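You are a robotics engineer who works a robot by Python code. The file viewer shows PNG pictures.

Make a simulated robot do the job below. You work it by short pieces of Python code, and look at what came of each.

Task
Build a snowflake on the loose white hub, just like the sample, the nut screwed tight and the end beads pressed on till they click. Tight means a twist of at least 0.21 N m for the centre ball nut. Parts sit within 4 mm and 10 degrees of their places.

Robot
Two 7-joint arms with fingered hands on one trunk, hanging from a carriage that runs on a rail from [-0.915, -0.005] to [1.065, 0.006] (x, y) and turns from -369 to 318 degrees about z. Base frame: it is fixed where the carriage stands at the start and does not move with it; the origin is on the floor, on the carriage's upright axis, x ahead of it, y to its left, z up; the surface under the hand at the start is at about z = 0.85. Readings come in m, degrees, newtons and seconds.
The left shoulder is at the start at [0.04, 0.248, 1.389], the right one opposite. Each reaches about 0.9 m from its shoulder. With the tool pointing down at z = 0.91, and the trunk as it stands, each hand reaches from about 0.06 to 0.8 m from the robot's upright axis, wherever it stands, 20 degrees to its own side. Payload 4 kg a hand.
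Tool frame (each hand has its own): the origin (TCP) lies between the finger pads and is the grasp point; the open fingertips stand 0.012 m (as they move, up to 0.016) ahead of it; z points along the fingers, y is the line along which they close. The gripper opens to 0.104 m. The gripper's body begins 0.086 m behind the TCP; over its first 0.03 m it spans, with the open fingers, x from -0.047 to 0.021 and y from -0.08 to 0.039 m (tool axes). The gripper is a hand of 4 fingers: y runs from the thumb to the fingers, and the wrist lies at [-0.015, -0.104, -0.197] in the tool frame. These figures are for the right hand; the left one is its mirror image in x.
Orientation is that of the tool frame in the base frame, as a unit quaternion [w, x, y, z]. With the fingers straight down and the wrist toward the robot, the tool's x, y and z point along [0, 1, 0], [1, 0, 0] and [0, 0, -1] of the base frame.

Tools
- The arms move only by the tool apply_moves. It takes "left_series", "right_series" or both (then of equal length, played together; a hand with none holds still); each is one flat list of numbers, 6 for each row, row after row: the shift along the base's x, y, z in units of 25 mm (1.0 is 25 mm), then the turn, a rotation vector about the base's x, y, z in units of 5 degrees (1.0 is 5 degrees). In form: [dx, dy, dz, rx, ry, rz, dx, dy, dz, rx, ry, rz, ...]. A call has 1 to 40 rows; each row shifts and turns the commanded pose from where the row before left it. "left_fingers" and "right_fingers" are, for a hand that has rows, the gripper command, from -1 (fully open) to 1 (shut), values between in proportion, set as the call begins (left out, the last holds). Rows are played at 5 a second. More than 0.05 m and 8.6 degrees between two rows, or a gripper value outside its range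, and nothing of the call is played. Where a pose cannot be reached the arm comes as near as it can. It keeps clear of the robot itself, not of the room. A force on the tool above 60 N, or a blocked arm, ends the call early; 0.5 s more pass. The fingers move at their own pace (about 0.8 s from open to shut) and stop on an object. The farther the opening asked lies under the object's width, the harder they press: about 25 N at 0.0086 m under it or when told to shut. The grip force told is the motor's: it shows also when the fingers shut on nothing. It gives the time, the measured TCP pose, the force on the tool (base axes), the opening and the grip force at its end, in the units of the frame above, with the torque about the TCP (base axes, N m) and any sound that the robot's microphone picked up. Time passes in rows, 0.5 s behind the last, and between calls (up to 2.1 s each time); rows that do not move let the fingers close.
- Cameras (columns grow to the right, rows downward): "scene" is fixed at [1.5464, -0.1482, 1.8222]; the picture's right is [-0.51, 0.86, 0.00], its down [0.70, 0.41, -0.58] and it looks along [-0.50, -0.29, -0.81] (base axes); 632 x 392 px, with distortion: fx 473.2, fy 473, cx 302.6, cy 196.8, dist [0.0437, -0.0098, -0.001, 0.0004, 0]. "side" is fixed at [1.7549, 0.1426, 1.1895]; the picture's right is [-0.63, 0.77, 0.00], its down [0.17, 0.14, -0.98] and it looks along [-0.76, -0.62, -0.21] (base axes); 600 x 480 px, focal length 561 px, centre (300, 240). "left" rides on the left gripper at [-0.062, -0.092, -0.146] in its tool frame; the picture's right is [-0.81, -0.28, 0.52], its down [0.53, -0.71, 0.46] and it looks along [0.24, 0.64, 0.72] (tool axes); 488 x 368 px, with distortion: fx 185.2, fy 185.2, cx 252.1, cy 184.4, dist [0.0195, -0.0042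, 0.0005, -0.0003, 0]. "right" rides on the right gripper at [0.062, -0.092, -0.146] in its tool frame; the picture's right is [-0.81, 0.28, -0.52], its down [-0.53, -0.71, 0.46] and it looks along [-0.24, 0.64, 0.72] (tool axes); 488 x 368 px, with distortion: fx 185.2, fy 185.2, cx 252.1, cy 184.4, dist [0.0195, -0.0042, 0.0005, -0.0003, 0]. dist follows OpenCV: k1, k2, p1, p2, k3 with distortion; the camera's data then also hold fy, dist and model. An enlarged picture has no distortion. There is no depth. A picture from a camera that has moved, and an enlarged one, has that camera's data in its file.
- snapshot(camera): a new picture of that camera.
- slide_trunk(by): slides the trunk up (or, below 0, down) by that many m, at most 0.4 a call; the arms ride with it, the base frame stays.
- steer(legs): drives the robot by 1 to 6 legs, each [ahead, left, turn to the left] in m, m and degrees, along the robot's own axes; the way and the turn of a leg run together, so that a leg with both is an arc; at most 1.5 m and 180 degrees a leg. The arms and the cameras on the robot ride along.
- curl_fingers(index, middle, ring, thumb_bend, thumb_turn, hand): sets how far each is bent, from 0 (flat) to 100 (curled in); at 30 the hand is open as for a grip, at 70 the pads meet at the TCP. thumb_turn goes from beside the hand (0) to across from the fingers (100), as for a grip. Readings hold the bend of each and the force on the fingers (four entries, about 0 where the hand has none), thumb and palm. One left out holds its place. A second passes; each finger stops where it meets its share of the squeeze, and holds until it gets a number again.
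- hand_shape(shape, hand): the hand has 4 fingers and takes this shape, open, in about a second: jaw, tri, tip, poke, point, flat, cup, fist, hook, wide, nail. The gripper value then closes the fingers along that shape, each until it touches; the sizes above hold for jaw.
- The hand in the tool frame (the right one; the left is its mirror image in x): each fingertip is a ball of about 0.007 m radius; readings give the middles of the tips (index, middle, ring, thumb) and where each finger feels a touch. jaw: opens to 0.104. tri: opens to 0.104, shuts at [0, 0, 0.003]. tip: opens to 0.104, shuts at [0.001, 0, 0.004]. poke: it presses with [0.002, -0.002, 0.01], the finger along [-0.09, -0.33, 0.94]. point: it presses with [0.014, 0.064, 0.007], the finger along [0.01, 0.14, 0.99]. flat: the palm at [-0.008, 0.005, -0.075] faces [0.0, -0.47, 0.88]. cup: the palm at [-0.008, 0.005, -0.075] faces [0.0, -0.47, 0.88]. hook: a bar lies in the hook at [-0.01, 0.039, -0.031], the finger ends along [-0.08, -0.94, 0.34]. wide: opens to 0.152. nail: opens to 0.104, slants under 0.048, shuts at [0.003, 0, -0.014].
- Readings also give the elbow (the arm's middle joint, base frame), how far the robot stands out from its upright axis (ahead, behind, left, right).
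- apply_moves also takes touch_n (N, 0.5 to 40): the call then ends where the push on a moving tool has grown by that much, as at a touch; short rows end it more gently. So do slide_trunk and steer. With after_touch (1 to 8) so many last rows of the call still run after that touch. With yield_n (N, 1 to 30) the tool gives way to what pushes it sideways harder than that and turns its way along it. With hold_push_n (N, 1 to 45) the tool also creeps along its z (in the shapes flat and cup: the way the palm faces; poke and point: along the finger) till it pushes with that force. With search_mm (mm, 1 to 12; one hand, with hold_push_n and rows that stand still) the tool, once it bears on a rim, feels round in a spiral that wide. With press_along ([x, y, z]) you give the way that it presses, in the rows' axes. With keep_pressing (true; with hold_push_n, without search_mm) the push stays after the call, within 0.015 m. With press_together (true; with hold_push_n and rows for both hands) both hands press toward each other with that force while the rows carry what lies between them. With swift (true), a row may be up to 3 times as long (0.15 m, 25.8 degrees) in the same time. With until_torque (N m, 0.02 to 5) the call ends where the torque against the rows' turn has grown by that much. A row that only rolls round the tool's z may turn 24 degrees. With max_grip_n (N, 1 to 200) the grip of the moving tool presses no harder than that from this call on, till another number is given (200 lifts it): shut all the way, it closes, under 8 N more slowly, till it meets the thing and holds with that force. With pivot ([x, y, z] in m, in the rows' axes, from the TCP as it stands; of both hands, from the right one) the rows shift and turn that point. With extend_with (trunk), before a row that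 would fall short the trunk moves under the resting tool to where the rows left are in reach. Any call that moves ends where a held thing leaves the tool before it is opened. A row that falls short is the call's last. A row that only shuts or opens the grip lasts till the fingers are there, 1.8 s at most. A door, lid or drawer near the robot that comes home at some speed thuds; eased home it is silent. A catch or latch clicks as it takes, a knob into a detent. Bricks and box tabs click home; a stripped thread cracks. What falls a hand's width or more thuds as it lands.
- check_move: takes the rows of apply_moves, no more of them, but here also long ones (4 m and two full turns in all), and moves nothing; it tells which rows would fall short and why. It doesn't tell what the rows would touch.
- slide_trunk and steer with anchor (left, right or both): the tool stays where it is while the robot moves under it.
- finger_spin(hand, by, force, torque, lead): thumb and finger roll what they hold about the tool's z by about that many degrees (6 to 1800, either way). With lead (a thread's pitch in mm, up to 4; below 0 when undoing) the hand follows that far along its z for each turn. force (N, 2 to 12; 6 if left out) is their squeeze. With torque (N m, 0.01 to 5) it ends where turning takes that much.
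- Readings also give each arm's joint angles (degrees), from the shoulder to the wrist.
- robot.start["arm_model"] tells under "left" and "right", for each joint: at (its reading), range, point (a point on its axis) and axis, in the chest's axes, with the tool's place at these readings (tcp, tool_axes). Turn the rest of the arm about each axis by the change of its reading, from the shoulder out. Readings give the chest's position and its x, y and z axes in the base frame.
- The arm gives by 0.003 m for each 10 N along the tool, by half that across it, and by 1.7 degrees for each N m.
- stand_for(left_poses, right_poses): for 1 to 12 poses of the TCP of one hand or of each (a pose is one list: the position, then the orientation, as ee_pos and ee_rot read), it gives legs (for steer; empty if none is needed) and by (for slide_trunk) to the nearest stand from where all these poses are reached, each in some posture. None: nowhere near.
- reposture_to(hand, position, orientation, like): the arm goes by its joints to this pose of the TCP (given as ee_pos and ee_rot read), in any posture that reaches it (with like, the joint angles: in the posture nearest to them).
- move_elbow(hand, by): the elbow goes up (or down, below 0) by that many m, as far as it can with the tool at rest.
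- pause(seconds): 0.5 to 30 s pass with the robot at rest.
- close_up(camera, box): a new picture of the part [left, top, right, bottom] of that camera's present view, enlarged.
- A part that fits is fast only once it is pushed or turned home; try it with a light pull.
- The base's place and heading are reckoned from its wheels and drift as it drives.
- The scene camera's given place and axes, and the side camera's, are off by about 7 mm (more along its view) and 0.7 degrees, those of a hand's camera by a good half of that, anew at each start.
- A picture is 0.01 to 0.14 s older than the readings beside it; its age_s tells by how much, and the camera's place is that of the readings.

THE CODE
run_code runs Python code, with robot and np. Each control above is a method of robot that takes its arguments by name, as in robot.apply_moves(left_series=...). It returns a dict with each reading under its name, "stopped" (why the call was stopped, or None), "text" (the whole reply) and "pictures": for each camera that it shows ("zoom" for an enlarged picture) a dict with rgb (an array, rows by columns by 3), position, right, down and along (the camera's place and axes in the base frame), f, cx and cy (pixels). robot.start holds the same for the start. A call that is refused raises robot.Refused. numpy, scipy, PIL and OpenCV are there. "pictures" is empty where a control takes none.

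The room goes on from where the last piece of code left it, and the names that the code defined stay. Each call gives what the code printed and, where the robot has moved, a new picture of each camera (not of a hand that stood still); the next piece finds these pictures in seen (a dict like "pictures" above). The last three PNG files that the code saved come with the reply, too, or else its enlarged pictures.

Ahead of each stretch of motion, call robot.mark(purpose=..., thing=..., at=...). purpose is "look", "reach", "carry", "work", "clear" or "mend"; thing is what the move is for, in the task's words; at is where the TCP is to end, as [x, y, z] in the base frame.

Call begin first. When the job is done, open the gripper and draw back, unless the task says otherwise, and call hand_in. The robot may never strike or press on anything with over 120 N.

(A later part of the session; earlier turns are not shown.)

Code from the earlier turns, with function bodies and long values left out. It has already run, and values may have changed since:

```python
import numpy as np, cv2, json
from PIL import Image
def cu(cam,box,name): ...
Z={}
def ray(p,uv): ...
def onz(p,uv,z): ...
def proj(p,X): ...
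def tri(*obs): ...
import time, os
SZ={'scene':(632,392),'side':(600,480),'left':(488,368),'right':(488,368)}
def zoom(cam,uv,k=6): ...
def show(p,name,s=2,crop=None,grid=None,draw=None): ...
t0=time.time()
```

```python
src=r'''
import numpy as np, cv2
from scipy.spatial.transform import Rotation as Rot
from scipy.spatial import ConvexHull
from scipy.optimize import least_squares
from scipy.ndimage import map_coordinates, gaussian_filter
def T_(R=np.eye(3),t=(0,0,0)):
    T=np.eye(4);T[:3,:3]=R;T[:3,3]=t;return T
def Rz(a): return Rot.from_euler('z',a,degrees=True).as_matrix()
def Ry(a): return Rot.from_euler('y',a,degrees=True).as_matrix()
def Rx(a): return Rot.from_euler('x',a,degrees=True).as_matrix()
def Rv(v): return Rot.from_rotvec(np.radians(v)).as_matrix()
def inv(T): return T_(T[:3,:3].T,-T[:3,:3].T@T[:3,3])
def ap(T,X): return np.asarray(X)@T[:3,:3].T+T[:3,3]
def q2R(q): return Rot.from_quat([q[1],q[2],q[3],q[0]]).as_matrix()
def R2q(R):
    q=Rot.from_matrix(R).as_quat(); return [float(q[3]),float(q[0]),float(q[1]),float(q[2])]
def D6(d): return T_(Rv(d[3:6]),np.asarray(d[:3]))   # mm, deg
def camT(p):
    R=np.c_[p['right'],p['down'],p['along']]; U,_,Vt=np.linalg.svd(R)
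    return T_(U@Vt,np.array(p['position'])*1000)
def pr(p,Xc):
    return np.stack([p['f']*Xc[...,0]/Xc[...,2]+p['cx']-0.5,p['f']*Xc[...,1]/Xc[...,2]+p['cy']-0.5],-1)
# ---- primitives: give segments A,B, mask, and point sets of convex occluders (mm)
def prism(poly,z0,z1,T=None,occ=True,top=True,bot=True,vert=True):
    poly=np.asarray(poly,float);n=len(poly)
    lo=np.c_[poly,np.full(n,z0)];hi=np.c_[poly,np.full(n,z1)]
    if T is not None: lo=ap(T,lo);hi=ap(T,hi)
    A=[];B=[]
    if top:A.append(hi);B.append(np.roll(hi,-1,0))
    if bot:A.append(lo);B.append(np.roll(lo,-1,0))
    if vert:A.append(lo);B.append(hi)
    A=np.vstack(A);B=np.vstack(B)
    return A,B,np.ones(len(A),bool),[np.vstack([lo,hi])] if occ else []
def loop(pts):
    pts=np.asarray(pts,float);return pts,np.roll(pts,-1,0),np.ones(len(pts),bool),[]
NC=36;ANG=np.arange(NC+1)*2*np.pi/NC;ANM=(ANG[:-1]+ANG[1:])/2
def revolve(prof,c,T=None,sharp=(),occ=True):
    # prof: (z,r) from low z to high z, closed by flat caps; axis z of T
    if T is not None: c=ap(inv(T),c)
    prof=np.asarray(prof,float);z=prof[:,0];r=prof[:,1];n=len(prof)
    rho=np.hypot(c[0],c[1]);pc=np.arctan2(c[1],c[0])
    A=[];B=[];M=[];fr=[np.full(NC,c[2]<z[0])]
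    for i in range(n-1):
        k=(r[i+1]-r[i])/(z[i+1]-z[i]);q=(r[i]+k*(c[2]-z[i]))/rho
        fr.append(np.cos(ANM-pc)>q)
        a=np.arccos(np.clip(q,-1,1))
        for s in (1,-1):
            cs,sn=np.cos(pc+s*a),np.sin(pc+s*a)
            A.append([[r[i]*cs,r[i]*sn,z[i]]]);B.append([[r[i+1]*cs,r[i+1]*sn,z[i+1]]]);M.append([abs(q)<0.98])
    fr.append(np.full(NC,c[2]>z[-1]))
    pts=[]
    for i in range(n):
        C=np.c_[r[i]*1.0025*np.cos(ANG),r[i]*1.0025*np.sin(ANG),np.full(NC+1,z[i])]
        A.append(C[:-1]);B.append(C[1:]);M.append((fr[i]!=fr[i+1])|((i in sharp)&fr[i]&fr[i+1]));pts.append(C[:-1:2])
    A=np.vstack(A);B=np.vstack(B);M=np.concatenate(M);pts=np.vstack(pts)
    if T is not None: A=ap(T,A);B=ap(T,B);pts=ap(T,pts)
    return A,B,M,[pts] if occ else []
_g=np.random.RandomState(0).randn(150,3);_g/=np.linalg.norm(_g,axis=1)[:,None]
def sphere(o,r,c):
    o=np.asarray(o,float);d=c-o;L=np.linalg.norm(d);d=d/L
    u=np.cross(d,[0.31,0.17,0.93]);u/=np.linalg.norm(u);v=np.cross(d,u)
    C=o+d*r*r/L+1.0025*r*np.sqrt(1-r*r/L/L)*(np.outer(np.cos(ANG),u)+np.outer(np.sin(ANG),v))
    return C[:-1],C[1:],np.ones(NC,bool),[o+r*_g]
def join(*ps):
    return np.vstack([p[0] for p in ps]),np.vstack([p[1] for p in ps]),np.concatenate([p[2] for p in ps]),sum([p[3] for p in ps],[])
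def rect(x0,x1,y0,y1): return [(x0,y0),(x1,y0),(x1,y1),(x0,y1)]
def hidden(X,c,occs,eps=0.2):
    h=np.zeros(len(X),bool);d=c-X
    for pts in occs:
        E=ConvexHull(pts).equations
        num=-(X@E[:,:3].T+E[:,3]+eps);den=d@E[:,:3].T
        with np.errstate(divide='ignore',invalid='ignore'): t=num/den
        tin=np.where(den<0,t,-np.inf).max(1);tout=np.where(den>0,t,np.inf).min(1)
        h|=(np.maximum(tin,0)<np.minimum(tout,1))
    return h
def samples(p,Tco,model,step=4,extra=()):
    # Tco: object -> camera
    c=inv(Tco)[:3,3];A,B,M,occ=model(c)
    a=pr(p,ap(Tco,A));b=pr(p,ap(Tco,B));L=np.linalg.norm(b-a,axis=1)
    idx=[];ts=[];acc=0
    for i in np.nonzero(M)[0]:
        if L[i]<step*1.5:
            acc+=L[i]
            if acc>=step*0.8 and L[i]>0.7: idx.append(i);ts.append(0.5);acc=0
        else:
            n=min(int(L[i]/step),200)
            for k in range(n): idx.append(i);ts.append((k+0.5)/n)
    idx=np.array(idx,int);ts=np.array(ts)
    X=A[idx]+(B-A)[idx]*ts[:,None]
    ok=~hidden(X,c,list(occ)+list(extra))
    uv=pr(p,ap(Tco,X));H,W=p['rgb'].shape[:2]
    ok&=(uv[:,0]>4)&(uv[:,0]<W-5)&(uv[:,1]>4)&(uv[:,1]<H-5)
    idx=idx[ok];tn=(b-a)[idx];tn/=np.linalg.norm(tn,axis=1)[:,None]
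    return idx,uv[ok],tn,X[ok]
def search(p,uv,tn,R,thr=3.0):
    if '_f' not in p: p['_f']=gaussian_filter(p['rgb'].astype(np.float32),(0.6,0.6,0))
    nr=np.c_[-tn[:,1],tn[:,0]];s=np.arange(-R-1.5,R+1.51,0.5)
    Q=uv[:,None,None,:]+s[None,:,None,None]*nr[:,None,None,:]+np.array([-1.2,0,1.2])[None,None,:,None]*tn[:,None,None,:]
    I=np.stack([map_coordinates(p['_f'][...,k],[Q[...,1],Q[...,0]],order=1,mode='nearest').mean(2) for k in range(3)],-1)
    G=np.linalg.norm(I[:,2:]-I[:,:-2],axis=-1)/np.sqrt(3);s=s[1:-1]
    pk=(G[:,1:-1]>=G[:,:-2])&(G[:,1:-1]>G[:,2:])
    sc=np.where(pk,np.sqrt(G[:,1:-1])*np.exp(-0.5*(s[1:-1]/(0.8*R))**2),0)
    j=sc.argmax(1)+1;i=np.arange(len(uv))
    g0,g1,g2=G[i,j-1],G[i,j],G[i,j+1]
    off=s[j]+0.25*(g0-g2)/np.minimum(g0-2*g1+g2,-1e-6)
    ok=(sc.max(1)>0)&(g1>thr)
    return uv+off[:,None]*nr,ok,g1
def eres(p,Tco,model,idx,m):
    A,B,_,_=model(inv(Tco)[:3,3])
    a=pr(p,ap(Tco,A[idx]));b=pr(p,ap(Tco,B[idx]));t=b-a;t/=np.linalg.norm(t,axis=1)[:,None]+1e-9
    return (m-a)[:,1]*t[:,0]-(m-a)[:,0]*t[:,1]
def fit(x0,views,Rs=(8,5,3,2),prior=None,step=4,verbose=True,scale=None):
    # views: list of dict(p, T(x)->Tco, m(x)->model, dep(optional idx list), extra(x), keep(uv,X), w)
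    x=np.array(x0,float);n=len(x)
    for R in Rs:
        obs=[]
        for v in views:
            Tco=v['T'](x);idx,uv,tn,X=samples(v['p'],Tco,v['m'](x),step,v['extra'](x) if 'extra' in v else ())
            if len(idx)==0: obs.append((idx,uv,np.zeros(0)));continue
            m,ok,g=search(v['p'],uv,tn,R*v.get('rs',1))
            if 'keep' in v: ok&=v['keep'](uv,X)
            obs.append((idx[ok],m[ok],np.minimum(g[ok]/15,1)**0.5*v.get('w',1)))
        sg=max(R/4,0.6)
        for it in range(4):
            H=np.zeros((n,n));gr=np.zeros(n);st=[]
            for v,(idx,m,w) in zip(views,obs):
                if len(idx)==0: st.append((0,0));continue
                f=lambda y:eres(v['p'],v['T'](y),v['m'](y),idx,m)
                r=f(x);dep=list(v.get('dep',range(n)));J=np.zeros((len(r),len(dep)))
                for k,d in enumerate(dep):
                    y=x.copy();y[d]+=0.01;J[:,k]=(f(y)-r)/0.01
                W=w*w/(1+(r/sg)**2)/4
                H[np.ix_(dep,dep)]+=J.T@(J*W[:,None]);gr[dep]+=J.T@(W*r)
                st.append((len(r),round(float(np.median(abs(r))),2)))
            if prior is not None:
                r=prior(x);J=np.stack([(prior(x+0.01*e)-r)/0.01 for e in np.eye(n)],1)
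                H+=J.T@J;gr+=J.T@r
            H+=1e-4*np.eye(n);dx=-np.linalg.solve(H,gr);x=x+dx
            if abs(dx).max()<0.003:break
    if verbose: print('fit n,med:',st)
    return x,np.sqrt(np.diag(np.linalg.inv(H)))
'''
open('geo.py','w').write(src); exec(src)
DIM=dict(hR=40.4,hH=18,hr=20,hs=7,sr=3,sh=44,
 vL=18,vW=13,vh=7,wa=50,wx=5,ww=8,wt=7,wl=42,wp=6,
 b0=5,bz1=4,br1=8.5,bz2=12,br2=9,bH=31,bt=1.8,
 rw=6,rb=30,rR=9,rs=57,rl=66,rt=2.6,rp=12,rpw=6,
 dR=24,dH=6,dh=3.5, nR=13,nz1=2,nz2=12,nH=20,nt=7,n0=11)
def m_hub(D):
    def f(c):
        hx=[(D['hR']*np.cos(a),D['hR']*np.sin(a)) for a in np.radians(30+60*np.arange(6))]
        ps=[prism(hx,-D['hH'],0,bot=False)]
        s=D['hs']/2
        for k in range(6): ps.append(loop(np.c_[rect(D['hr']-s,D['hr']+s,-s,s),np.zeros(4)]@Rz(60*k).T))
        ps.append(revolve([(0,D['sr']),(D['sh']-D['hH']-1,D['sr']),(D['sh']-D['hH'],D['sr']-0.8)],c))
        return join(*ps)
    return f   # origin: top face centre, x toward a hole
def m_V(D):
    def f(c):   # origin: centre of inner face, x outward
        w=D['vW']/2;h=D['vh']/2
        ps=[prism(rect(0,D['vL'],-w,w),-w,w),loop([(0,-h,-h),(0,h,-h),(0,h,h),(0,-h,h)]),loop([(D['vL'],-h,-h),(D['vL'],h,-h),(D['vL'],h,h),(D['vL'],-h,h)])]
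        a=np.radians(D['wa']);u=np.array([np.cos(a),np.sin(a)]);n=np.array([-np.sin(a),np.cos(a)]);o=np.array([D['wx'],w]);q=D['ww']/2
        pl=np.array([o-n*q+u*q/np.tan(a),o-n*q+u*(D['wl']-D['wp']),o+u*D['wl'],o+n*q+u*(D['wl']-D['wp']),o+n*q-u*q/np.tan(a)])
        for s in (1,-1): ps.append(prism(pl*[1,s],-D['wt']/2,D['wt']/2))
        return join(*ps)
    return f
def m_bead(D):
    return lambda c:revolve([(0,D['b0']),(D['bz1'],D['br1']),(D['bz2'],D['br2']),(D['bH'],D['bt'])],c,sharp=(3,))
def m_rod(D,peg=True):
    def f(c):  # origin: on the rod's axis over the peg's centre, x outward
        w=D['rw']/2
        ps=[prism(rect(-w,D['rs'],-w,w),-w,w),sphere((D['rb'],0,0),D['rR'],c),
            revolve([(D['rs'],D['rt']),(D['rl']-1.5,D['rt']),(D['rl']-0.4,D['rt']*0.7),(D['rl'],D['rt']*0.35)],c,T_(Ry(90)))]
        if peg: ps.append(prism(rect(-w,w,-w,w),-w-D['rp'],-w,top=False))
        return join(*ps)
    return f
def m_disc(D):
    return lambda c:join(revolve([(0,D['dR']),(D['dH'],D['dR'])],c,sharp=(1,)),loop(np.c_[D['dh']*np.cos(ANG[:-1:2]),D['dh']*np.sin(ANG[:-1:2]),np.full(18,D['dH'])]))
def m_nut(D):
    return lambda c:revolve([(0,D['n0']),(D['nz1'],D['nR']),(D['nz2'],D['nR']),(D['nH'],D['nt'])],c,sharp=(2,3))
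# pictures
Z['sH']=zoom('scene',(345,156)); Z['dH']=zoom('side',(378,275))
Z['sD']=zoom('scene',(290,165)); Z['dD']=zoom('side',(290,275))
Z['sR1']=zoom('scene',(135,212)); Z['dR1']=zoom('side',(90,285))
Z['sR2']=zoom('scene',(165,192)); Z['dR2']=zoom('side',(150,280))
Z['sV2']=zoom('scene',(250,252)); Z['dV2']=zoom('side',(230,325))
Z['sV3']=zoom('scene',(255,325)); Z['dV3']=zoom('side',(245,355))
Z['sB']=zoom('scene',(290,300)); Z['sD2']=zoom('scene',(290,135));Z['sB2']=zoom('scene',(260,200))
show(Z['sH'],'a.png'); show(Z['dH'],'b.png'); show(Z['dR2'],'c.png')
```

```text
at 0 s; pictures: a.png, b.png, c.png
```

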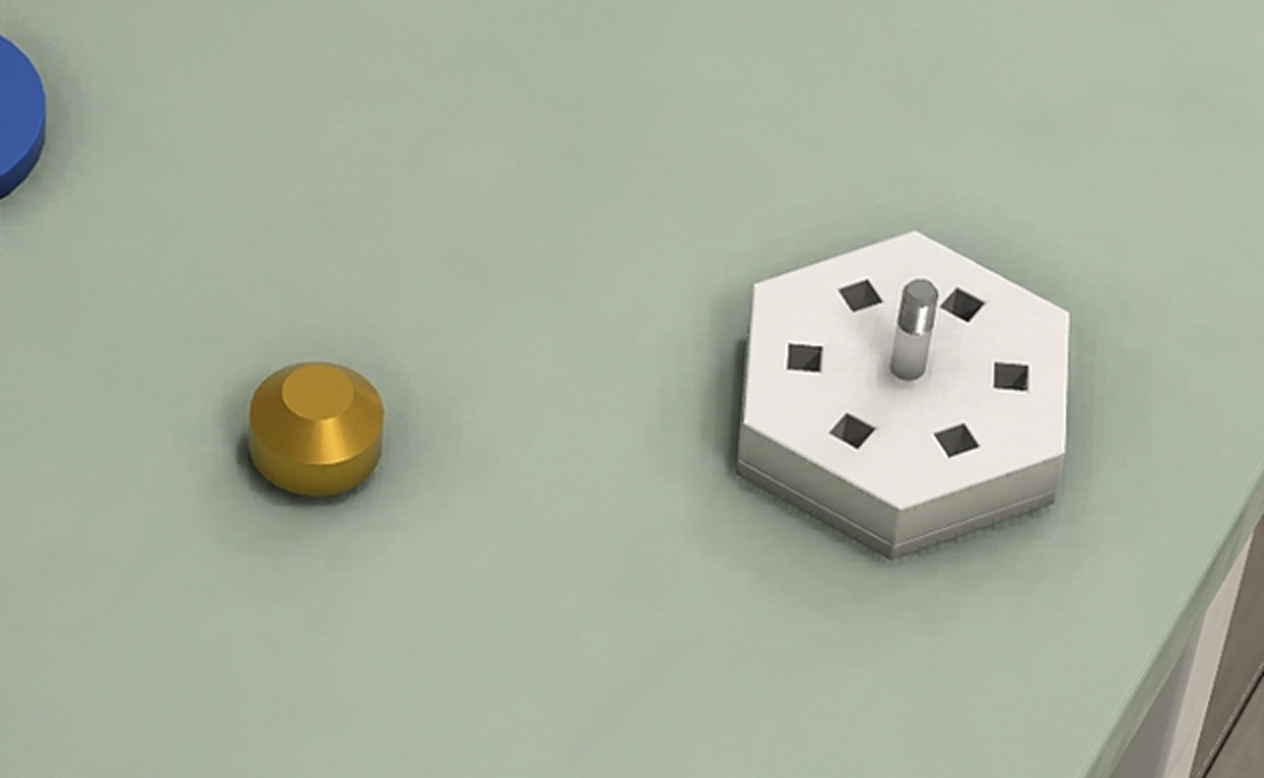

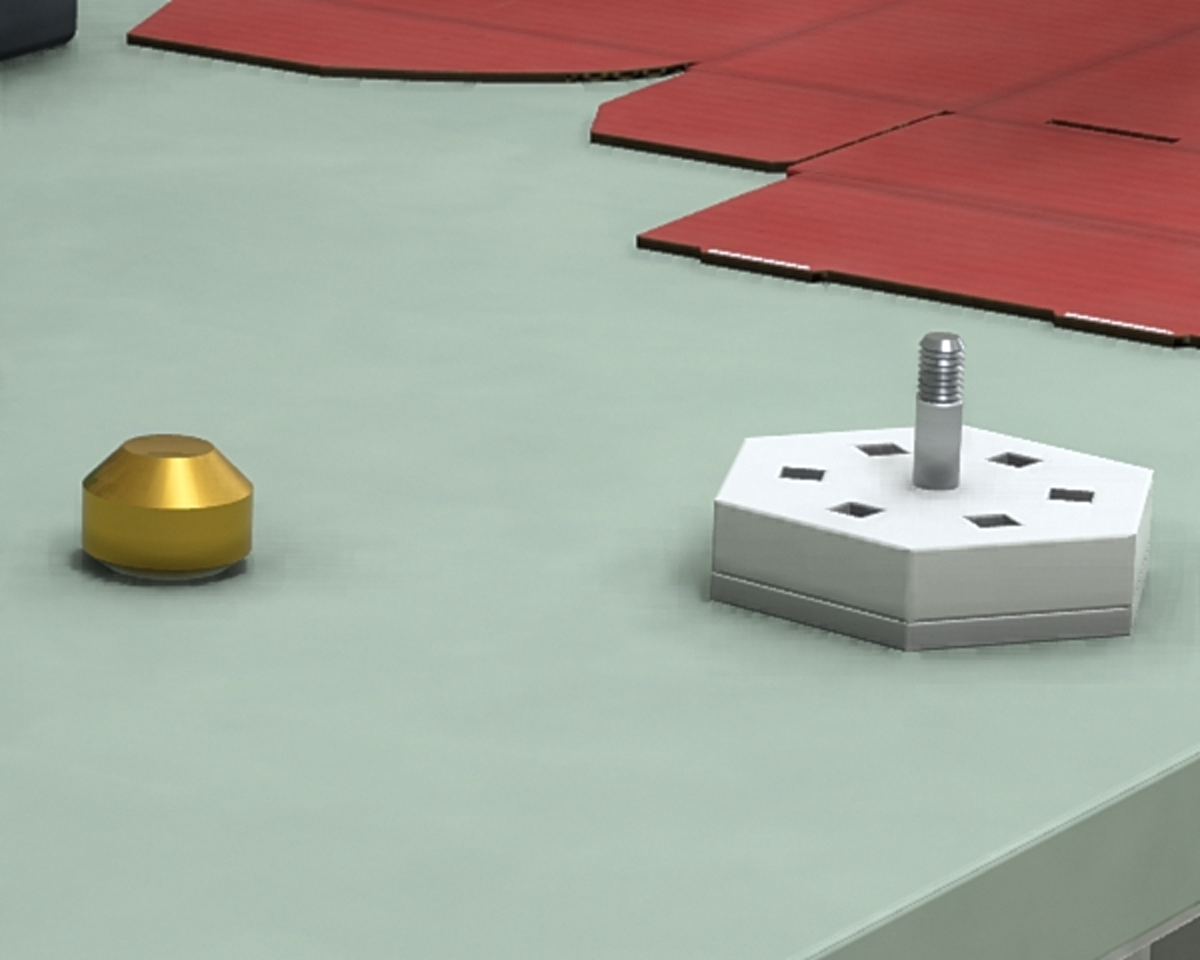

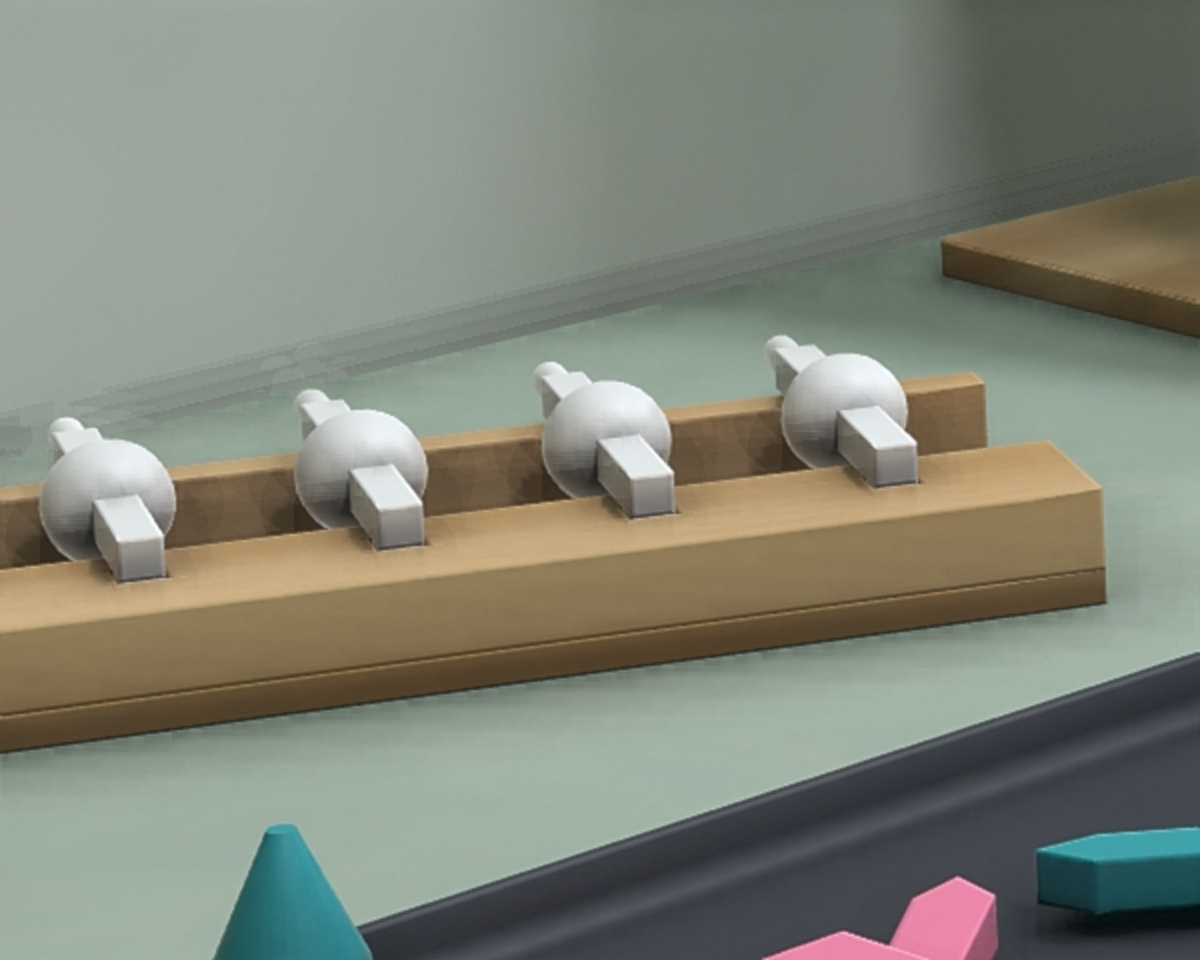

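```python
for k in Z: Z[k]['cam']='scene' if k[0]=='s' else 'side'
CAL={'scene':np.zeros(6),'side':np.zeros(6),'left':np.zeros(6),'right':np.zeros(6)}
def Twc(p,cal=None):
    return camT(p)@D6((CAL if cal is None else cal)[p['cam']])
def ray2(p,uv,cal=None):
    T=Twc(p,cal); d=T[:3,:3]@np.array([(uv[0]-p['cx'])/p['f'],(uv[1]-p['cy'])/p['f'],1]); return T[:3,3],d/np.linalg.norm(d)
def onz(p,uv,z,cal=None):
    o,d=ray2(p,uv,cal); return o+d*(z-o[2])/d[2]
def tri(*obs,cal=None):
    A=np.zeros((3,3));b=np.zeros(3); rs=[ray2(p,uv,cal) for p,uv in obs]
    for o,d in rs:
        M=np.eye(3)-np.outer(d,d);A+=M;b+=M@o
    X=np.linalg.solve(A,b)
    return X,np.concatenate([np.cross(X-o,d) for o,d in rs])
h=lambda a:np.array(a)/2
C=[]
for a,b in [((902,509),(912,550)),((1064,453),(1136,535)),((1069,313),(1153,469)),((744,422),(715,501)),((754,283),(746,437))]: C.append(('hubtop',(Z['sH'],h(a)),(Z['dH'],h(b))))
for a,b in [((892,557),(906,650)),((1054,501),(1130,633)),((737,472),(710,600))]: C.append(('table',(Z['sH'],h(a)),(Z['dH'],h(b))))
C.append(('stud',(Z['sH'],h((920,290))),(Z['dH'],h((941,336))))); C.append(('nut',(Z['sH'],h((318,391))),(Z['dH'],h((168,446)))))
for a,b in [((474,540),(457,350)),((426,607),(355,386)),((533,667),(474,433)),((582,595),(575,395)),((755,145),(1023,152)),((710,208),(935,184)),((815,265),(1056,223)),((860,197),(1141,190))]: C.append(('vtop',(Z['sV'],h(a)),(Z['dV'],h(b))))
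for a,b in [((273,731),(80,465)),((523,381),(604,284)),((566,320),(693,251)),((795,2),(1137,97)),((908,584),(1037,440)),((950,519),(1127,404))]: C.append(('vwing',(Z['sV'],h(a)),(Z['dV'],h(b))))
C.append(('beadtop',(Z['sV'],h((357,218))),(Z['dV'],h((461,50)))))
for a,b in [((272,188),(108,503)),((333,155),(361,474)),((393,124),(607,443)),((452,93),(845,415))]: C.append(('ball',(Z['s_rods'],a),(Z['dR2'],h(b))))
for a,b in [((185,213),(147,256)),((307,149),(316,235))]: C.append(('ball',(Z['s_rods2'],a),(Z['d_rods2'],b)))
for a,b in [((341,319),('d_tray',(445,321))),((430,150),('d_tray2',(391,169)))]: C.append(('beadtop',(Z['s_tray'],a),(Z[b[0]],b[1])))
for a,b in [((477,226),('d_tray2',(474,267))),((450,267),('d_tray2',(373,312)))]: C.append(('beadtop2',(Z['s_tray'],a),(Z[b[0]],b[1])))
for a,b in [((256,22),(307,-5))]: pass
def f(x,out=False):
    cal={'scene':x[:6],'side':x[6:]};r=[];G={}
    for g,a,b in C:
        X,e=tri(a,b,cal=cal); r+=list(e/(0.3 if 'bead' not in g else 0.8)); G.setdefault(g,[]).append(X)
    for g in G:
        z=np.array(G[g])[:,2]; r+=list((z-z.mean())/0.4)
    r.append((np.array(G['table'])[:,2].mean()-850)/1.0)
    r+=list(x/np.array([5,5,10,.5,.5,.5]*2))
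    return G if out else np.array(r)
s=least_squares(f,np.zeros(12),loss='soft_l1'); print(s.x,np.abs(s.fun).mean())
CAL['scene']=s.x[:6];CAL['side']=s.x[6:]
G=f(s.x,True)
for g in G: print(g,np.round(G[g],1).tolist())
```

```text
[ 2.4384 -0.3849 -4.397  -0.0191  0.0984  0.1781 -2.3453  4.3295  6.3515  0.2427 -0.3369 -0.1772] 0.21258020571568237
hubtop [[784.3, -393.4, 867.8], [751.6, -369.3, 867.6], [714.3, -385.4, 868.3], [779.3, -434.5, 867.7], [742.0, -450.6, 868.4]]
table [[783.8, -394.0, 850.1], [751.1, -369.6, 850.2], [779.0, -434.7, 849.9]]
stud [[747.6, -409.8, 894.7]]
nut [[821.8, -519.1, 871.4]]
vtop [[1311.9, -570.7, 869.6], [1326.5, -570.2, 869.5], [1325.6, -546.5, 869.3], [1310.5, -547.5, 869.2], [1222.0, -574.7, 869.6], [1236.8, -574.2, 869.4], [1236.2, -549.8, 869.5], [1220.8, -551.1, 869.5]]
vwing [[1357.8, -580.3, 866.4], [1281.7, -584.1, 866.0], [1267.8, -584.6, 866.4], [1192.2, -588.1, 866.3], [1278.3, -499.2, 865.9], [1264.1, -499.9, 866.0]]
beadtop [[1277.4, -620.4, 888.6], [1334.1, -399.2, 890.2], [1150.6, -417.3, 889.9]]
ball [[1182.1, -816.1, 875.2], [1145.1, -801.0, 874.6], [1108.9, -784.4, 875.1], [1072.2, -768.5, 874.9], [1255.6, -847.3, 875.7], [1219.3, -831.1, 875.9]]
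beadtop2 [[1194.9, -338.9, 886.0], [1242.0, -340.7, 885.0]]
at 0 s; pictures: none, as the robot has not moved
```

```python
def overlay(p,items,name,s=2,crop=None,Tc=None,extra=None):
    dr=[]
    Tc=Twc(p) if Tc is None else Tc
    for To,m in items:
        idx,uv,tn,X=samples(p,inv(Tc)@To,m,3)
        if len(uv): dr.append(('p',uv,(255,255,0)))
    return show(p,name,s,crop,draw=dr+(extra or []))
def P4(v): return T_(Rz(v[3]),v[:3])
DIM.update(hR=40.8,hH=18,hr=22.5,hs=7.5,sr=4,sh=44.7,vL=24,vW=15,vh=8,wa=48,wx=8,ww=10,wt=8,wl=41,wp=7,b0=5.5,bz1=4,br1=10,bz2=14,br2=10.5,bH=35,bt=2,rw=7,rb=35,rR=11,rs=71,rl=80,rt=3,dR=26,dH=6,dh=4.5,nR=14.5,nz1=2,nz2=13,nH=21.5,nt=7.5,n0=12)
OB={}
OB['hub']=[747,-410,868,np.degrees(np.arctan2(-393.4+410,784.3-747))-30]
def vinit(tipL,tipR):
    a=onz(Z['s_tray'],tipL,866);b=onz(Z['s_tray'],tipR,866);m=(a+b)/2;d=b-a;yaw=np.degrees(np.arctan2(d[1],d[0]))+90
    o=m-35*Rz(yaw)[:,0];return [o[0],o[1],862,(yaw+180)%360-180]
for n,a,b in [('P1',(171,252),(218,188)),('P2',(226,177),(270,117)),('T3',(276,106),(316,51)),('T1',(245,294),(291,226)),('P3',(298,213),(338,152)),('T2',(346,141),(386,83))]:
    OB['V'+n]=vinit(a,b)
for i,X in enumerate([[1255.6,-847.3],[1219.3,-831.1],[1182.1,-816.1],[1145.1,-801.0],[1108.9,-784.4],[1072.2,-768.5]]):
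    o=np.array(X+[875.2])-35*Rz(-113.3)[:,0];OB['R%d'%i]=list(o)+[-113.3]
OB['bT1']=[1277.4,-620.4,854.5,0];OB['bP1']=[1334.1,-399.2,854.5,0];OB['bT2']=[1150.6,-417.3,854.5,0];OB['bT3']=[1194.9,-338.9,850,0];OB['bP2']=[1242,-340.7,850,0]
X=tri((Z['s_tray'],(372,-6)),(Z['d_tray2'],(335,21)))[0];print(X);OB['bP3']=[X[0],X[1],850,0]
OB['nut']=[821.8,-519.1,850,0]
X=onz(Z['s_hub'],(123,117),856);OB['disc']=[X[0],X[1],850,0]
print(OB)
def mod(n,D=None):
    D=D or DIM
    return {'h':m_hub,'V':m_V,'R':lambda D:m_rod(D,False),'b':m_bead,'n':m_nut,'d':m_disc}[n[0]](D)
items=lambda:[(P4(OB[n]),mod(n)) for n in OB]
overlay(Z['sR1'],items(),'a.png');overlay(Z['sV2'],items(),'b.png');overlay(Z['dV2'],items(),'c.png');
```

```text
[1020.8139 -570.3328  888.9787]
{'hub': [747, -410, 868, np.float64(-6.009012753952884)], 'VP1': [np.float64(1317.6449713618977), np.float64(-547.1487894966905), 862, np.float64(-88.1348982096967)], 'VP2': [np.float64(1228.402749619531), np.float64(-550.152714740048), 862, np.float64(-88.09068738759282)], 'VT3': [np.float64(1138.1464929709286), np.float64(-555.24031396752), 862, np.float64(-87.80372337737893)], 'VT1': [np.float64(1314.4618745019368), np.float64(-461.6436015778881), 862, np.float64(-88.17718317630971)], 'VP3': [np.float64(1224.5099682758819), np.float64(-466.6334790946034), 862, np.float64(-87.26662767067026)], 'VT2': [np.float64(1135.096891832012), np.float64(-469.27179481216956), 862, np.float64(-88.63742114245287)], 'R0': [np.float64(1269.4440925897036), np.float64(-815.1543766529919), np.float64(875.2), -113.3], 'R1': [np.float64(1233.1440925897036), np.float64(-798.954376652992), np.float64(875.2), -113.3], 'R2': [np.float64(1195.9440925897036), np.float64(-783.954376652992), np.float64(875.2), -113.3], 'R3': [np.float64(1158.9440925897036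), np.float64(-768.854376652992), np.float64(875.2), -113.3], 'R4': [np.float64(1122.7440925897038), np.float64(-752.2543766529919), np.float64(875.2), -113.3], 'R5': [np.float64(1086.0440925897037), np.float64(-736.354376652992), np.float64(875.2), -113.3], 'bT1': [1277.4, -620.4, 854.5, 0], 'bP1': [1334.1, -399.2, 854.5, 0], 'bT2': [1150.6, -417.3, 854.5, 0], 'bT3': [1194.9, -338.9, 850, 0], 'bP2': [1242, -340.7, 850, 0], 'bP3': [np.float64(1020.8139257763953), np.float64(-570.3327703337777), 850, 0], 'nut': [821.8, -519.1, 850, 0], 'disc': [np.float64(779.9278544736883), np.float64(-647.9598603741476), 850, 0]}
at 0 s; pictures: a.png, b.png, c.png
```

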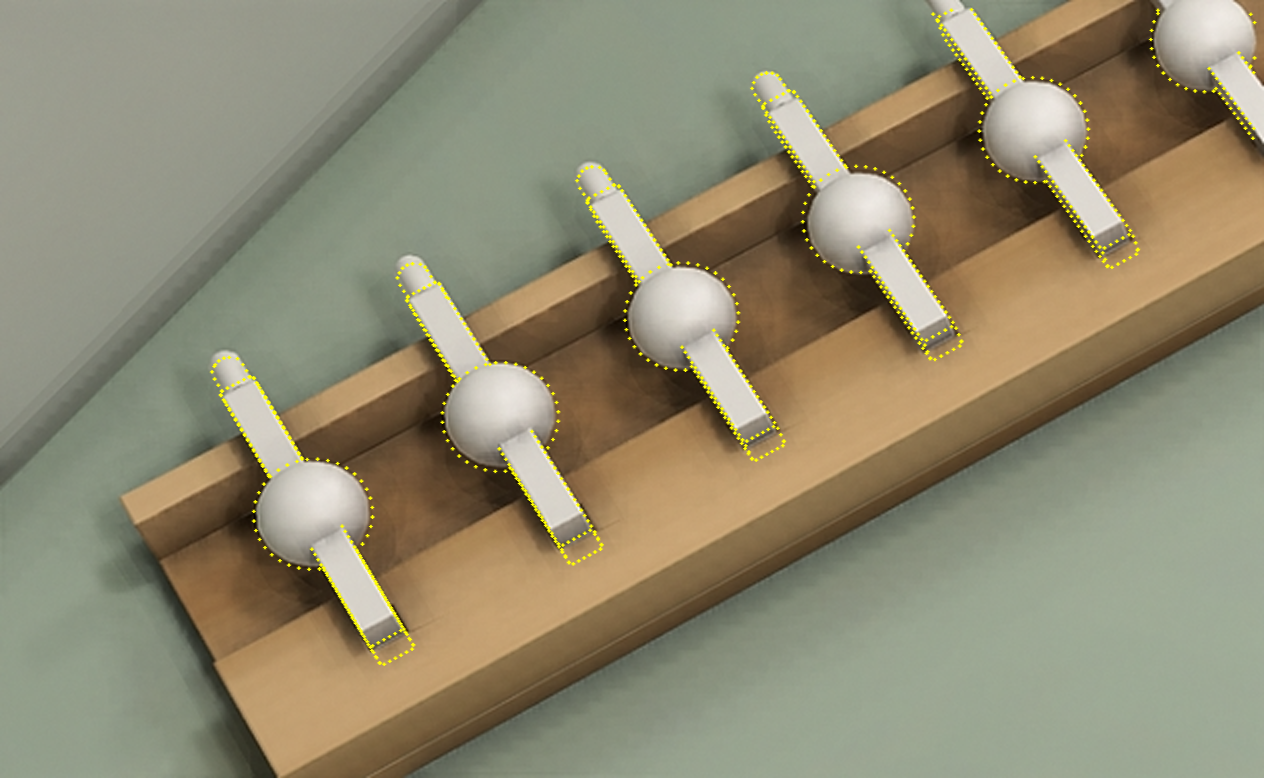

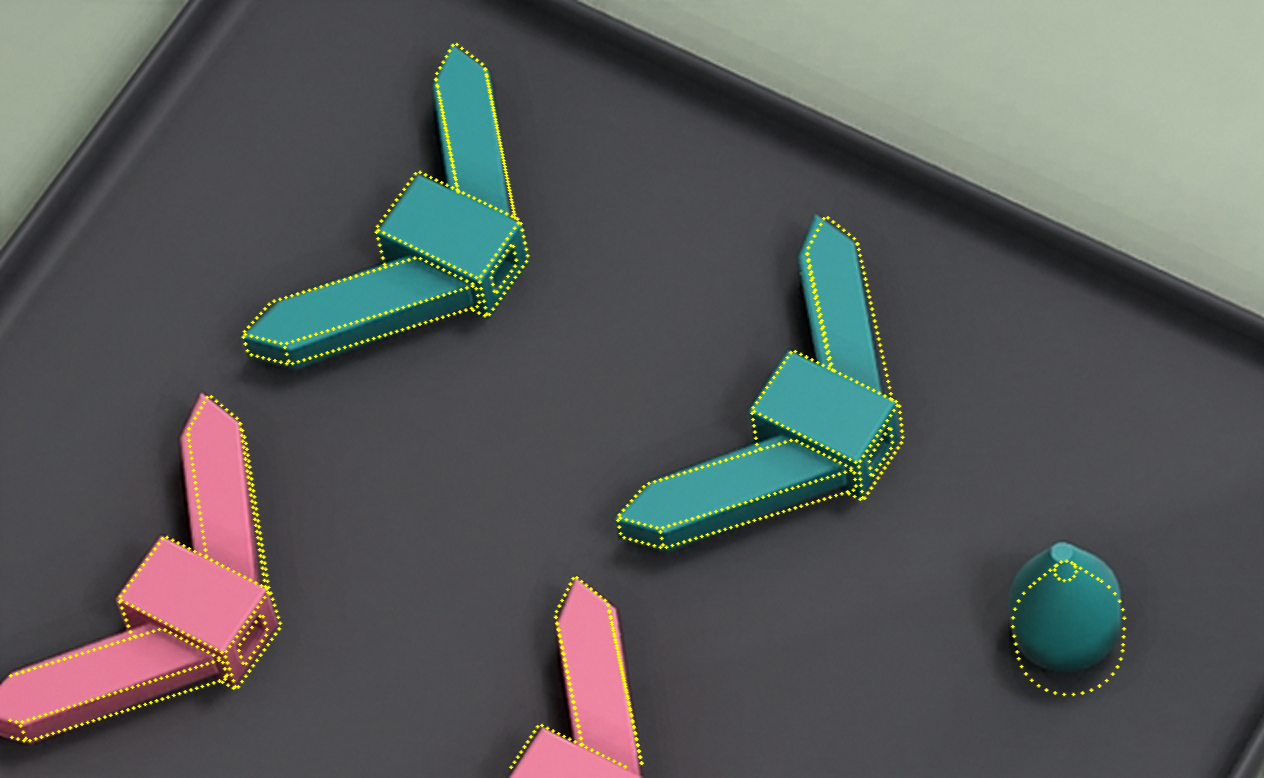

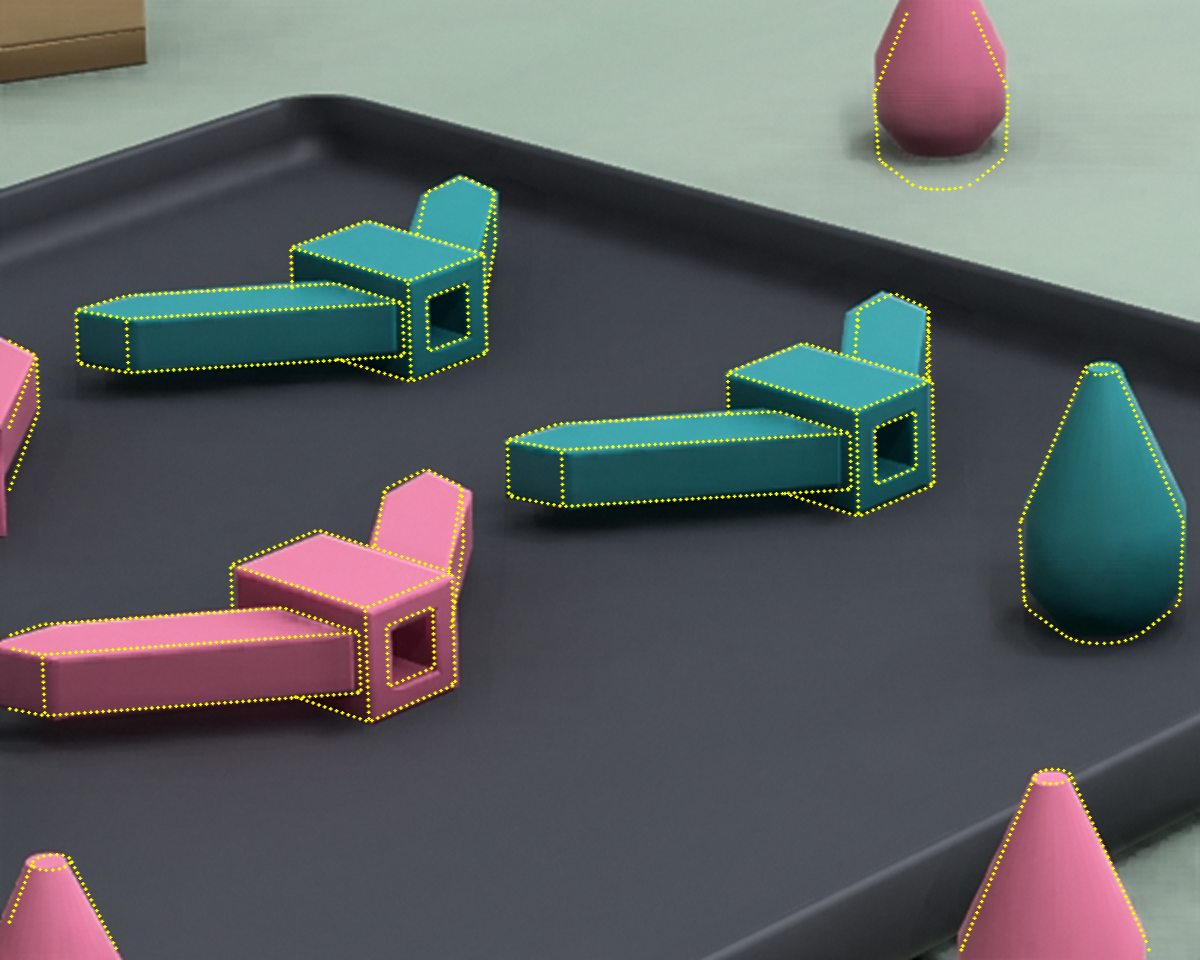

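```python
X=tri((Z['sV2'],h((1062,551))),(Z['dV2'],h((1103,367))))[0];print(X);OB['bT2'][:2]=X[:2]
show(Z['sB2'],'a.png',1);show(Z['sB'],'b.png',1);show(Z['sV3'],'c.png',1);
```

```text
[1146.7845 -420.3703  888.0594]
at 0 s; pictures: a.png, b.png, c.png
```

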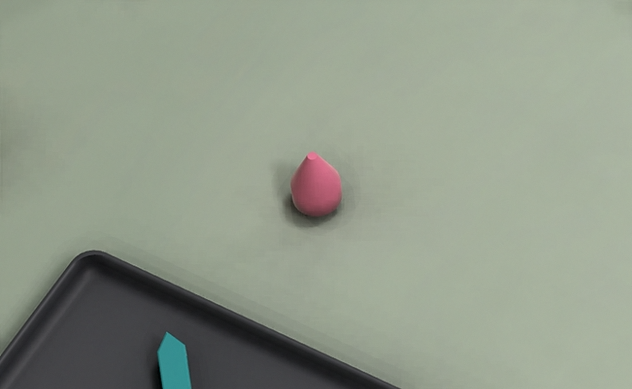

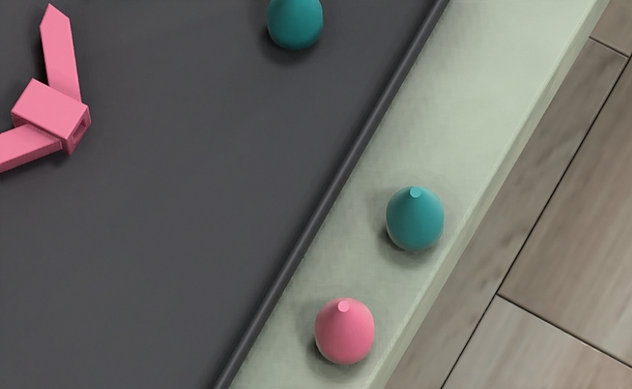

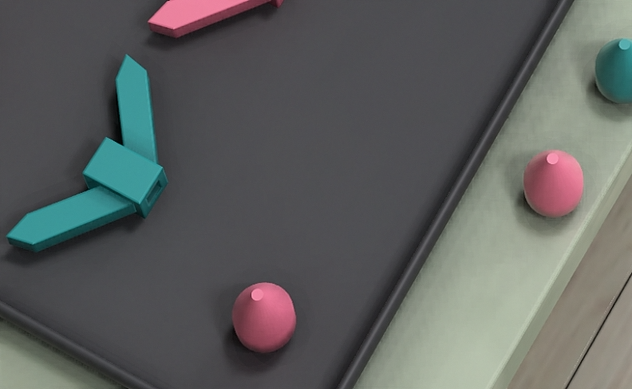

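```python
for n,p,uv,z in [('bP3','sB2',(312,156),884),('bT3','sB',(415,192),884),('bP2','sB',(343,305),884),('bP1','sV3',(256,294),888.3)]:
    OB[n][:2]=onz(Z[p],uv,z)[:2]
for i in range(6): OB['R%d'%i][:3]=np.array(OB['R%d'%i][:3])+2*Rz(-113.3)[:,0]
DIM.update(rb=33,rs=69,rl=79,rR=10.5,rw=6.6,bH=34,br1=9.8,bz2=15)
Z['dB']=zoom('side',(285,352))
PICS=['sH','dH','sD','dD','sR1','dR1','sR2','dR2','sV','dV','sV2','dV2','sV3','dV3','sB','sD2','sB2','dB']
dk=[k for k in DIM if k not in('rp','rpw')]
dgrp={'h':['hR','hH','hr','hs','sr','sh'],'V':['vL','vW','vh','wa','wx','ww','wt','wl','wp'],'b':['b0','bz1','br1','bz2','br2','bH','bt'],'R':['rw','rb','rR','rs','rl','rt'],'d':['dR','dH','dh'],'n':['nR','nz1','nz2','nH','nt','n0']}
names=list(OB)
def joint(Rs):
    x0=np.r_[CAL['scene'],CAL['side'],[DIM[k] for k in dk],np.concatenate([OB[n] for n in names])]
    o=12+len(dk);views=[]
    DD=lambda x:{**DIM,**dict(zip(dk,x[12:o]))}
    for pk in PICS:
        p=Z[pk];ci=0 if p['cam']=='scene' else 6;Tc=camT(p)
        for j,n in enumerate(names):
            uv=pr(p,ap(inv(Twc(p)),OB[n][:3]));H,W=p['rgb'].shape[:2]
            if not(0<uv[0]<W and 0<uv[1]<H):continue
            v=dict(p=p,n=(pk,n),T=lambda x,j=j,ci=ci,Tc=Tc:inv(Tc@D6(x[ci:ci+6]))@P4(x[o+4*j:o+4*j+4]),m=lambda x,n=n:mod(n,DD(x)),
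                   dep=list(range(ci,ci+6))+[12+dk.index(k) for k in dgrp[n[0]]]+list(range(o+4*j,o+4*j+4)))
            if n[0]=='R': v['keep']=(lambda uv,X:X[:,2]>-3) if ci else (lambda uv,X:(X[:,2]>-3)|(X[:,0]>20))
            views.append(v)
    zi=lambda n:o+4*names.index(n)+2
    def prior(x):
        D=DD(x);r=list(x[:12]/np.array([5,5,10,.5,.5,.5]*2))+list((x[12:]-x0[12:])/3)
        r+=[(x[zi('hub')]-D['hH']-850)/0.1]+[(x[zi(n)]-850)/0.1 for n in('bP3','bT3','bP2','nut','disc')]
        t=np.array([x[zi(n)]-D['vW']/2 for n in names if n[0]=='V']+[x[zi(n)] for n in('bT1','bT2','bP1')]);r+=list((t-t.mean())/0.1)
        t=np.array([x[zi(n)] for n in names if n[0]=='R']);r+=list((t-t.mean())/0.1)
        return np.array(r)
    x,sd=fit(x0,views,Rs,prior,step=5)
    CAL['scene']=x[:6];CAL['side']=x[6:12];DIM.update(DD(x))
    for j,n in enumerate(names):OB[n]=x[o+4*j:o+4*j+4]
    return sd
t0=time.time();sd=joint((6,4,3,2,2));print(time.time()-t0)
print(CAL,sd[:12]);print({k:round(float(v),2) for k,v in DIM.items()})
for n in OB:print(n,OB[n])
overlay(Z['sR1'],items(),'a.png');overlay(Z['dH'],items(),'b.png');overlay(Z['dV2'],items(),'c.png');
```

```text
fit n,med: [(197, 0.16), (76, 0.08), (227, 0.28), (69, 0.16), (76, 0.13), (54, 0.17), (56, 0.18), (92, 0.15), (114, 0.17), (103, 0.16), (102, 0.2), (101, 0.13), (93, 0.1), (60, 0.22), (59, 0.19), (62, 0.18), (60, 0.18), (100, 0.13), (100, 0.23), (103, 0.15), (101, 0.1), (97, 0.08), (62, 0.17), (61, 0.18), (59, 0.18), (62, 0.16), (209, 0.18), (189, 0.18), (200, 0.18), (45, 0.15), (275, 0.29), (249, 0.3), (299, 0.31), (71, 0.38), (44, 0.19), (179, 0.19), (182, 0.18), (182, 0.17), (45, 0.13), (229, 0.32), (255, 0.34), (240, 0.34), (68, 0.17), (35, 0.24), (215, 0.21), (47, 0.11), (27, 0.27), (48, 0.17), (197, 0.35), (196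, 0.35), (65, 0.17), (50, 0.14), (77, 0.15), (157, 0.16), (26, 0.24), (45, 0.19), (48, 0.16), (77, 0.27), (87, 0.13), (34, 0.26), (167, 0.28), (69, 0.14), (78, 0.17), (79, 0.15)]
36.504748582839966
{'scene': array([ 0.8028, -4.7426, -3.9143, -0.2454,  0.1858,  0.0065]), 'side': array([-2.1888,  1.6684,  7.0288,  0.0681, -0.3618, -0.3628]), 'left': array([0., 0., 0., 0., 0., 0.]), 'right': array([0., 0., 0., 0., 0., 0.])} [2.5048 2.3955 3.0245 0.1131 0.1261 0.1236 2.1759 0.6828 2.6858 0.0294 0.1279 0.0454]
{'hR': 41.02, 'hH': 17.91, 'hr': 22.99, 'hs': 7.43, 'sr': 3.89, 'sh': 44.31, 'vL': 23.93, 'vW': 14.92, 'vh': 7.7, 'wa': 50.85, 'wx': 10.16, 'ww': 11.15, 'wt': 7.51, 'wl': 39.69, 'wp': 7.66, 'b0': 7.16, 'bz1': 4.88, 'br1': 10.35, 'bz2': 15.01, 'br2': 10.44, 'bH': 33.84, 'bt': 2.03, 'rw': 6.93, 'rb': 30.93, 'rR': 10.42, 'rs': 65.21, 'rl': 77.53, 'rt': 2.91, 'rp': 12.0, 'rpw': 6.0, 'dR': 28.81, 'dH': 8.04, 'dh': 4.5, 'nR': 14.91, 'nz1': 2.0, 'nz2': 13.93, 'nH': 20.96, 'nt': 7.96, 'n0': 14.99}
hub [ 747.1256 -409.9502  867.908    -6.593 ]
VP1 [1318.1246 -546.1207  861.5876  -87.5736]
VP2 [1228.4535 -550.0824  861.6295  -87.54  ]
VT3 [1138.6835 -554.1233  861.6212  -87.5456]
VT1 [1314.395  -461.3345  861.5956  -87.5692]
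VP3 [1224.6073 -465.4237  861.5903  -87.5772]
VT2 [1134.8918 -469.3842  861.6122  -87.5852]
R0 [1268.167  -818.6032  873.4053 -113.3439]
R1 [1231.5885 -802.7813  873.412  -113.3999]
R2 [1194.8983 -787.013   873.4055 -113.3939]
R3 [1158.1872 -771.2379  873.4061 -113.359 ]
R4 [1121.5053 -755.475   873.4132 -113.3454]
R5 [1084.8306 -739.6956  873.4137 -113.3485]
bT1 [1277.5112 -619.8255  854.1039    0.0002]
bP1 [1331.6918 -402.7382  854.12      0.    ]
bT2 [1146.5974 -420.0171  854.1387   -0.0004]
bT3 [1190.9863 -342.1736  850.0289    0.0008]
bP2 [1239.8705 -342.6483  850.005     0.0006]
bP3 [1009.9719 -580.8838  850.0033    0.    ]
nut [ 822.3961 -518.7838  849.9872   -0.0204]
disc [ 783.0732 -646.1094  849.9914    0.0205]
at 0 s; pictures: a.png, b.png, c.png
```

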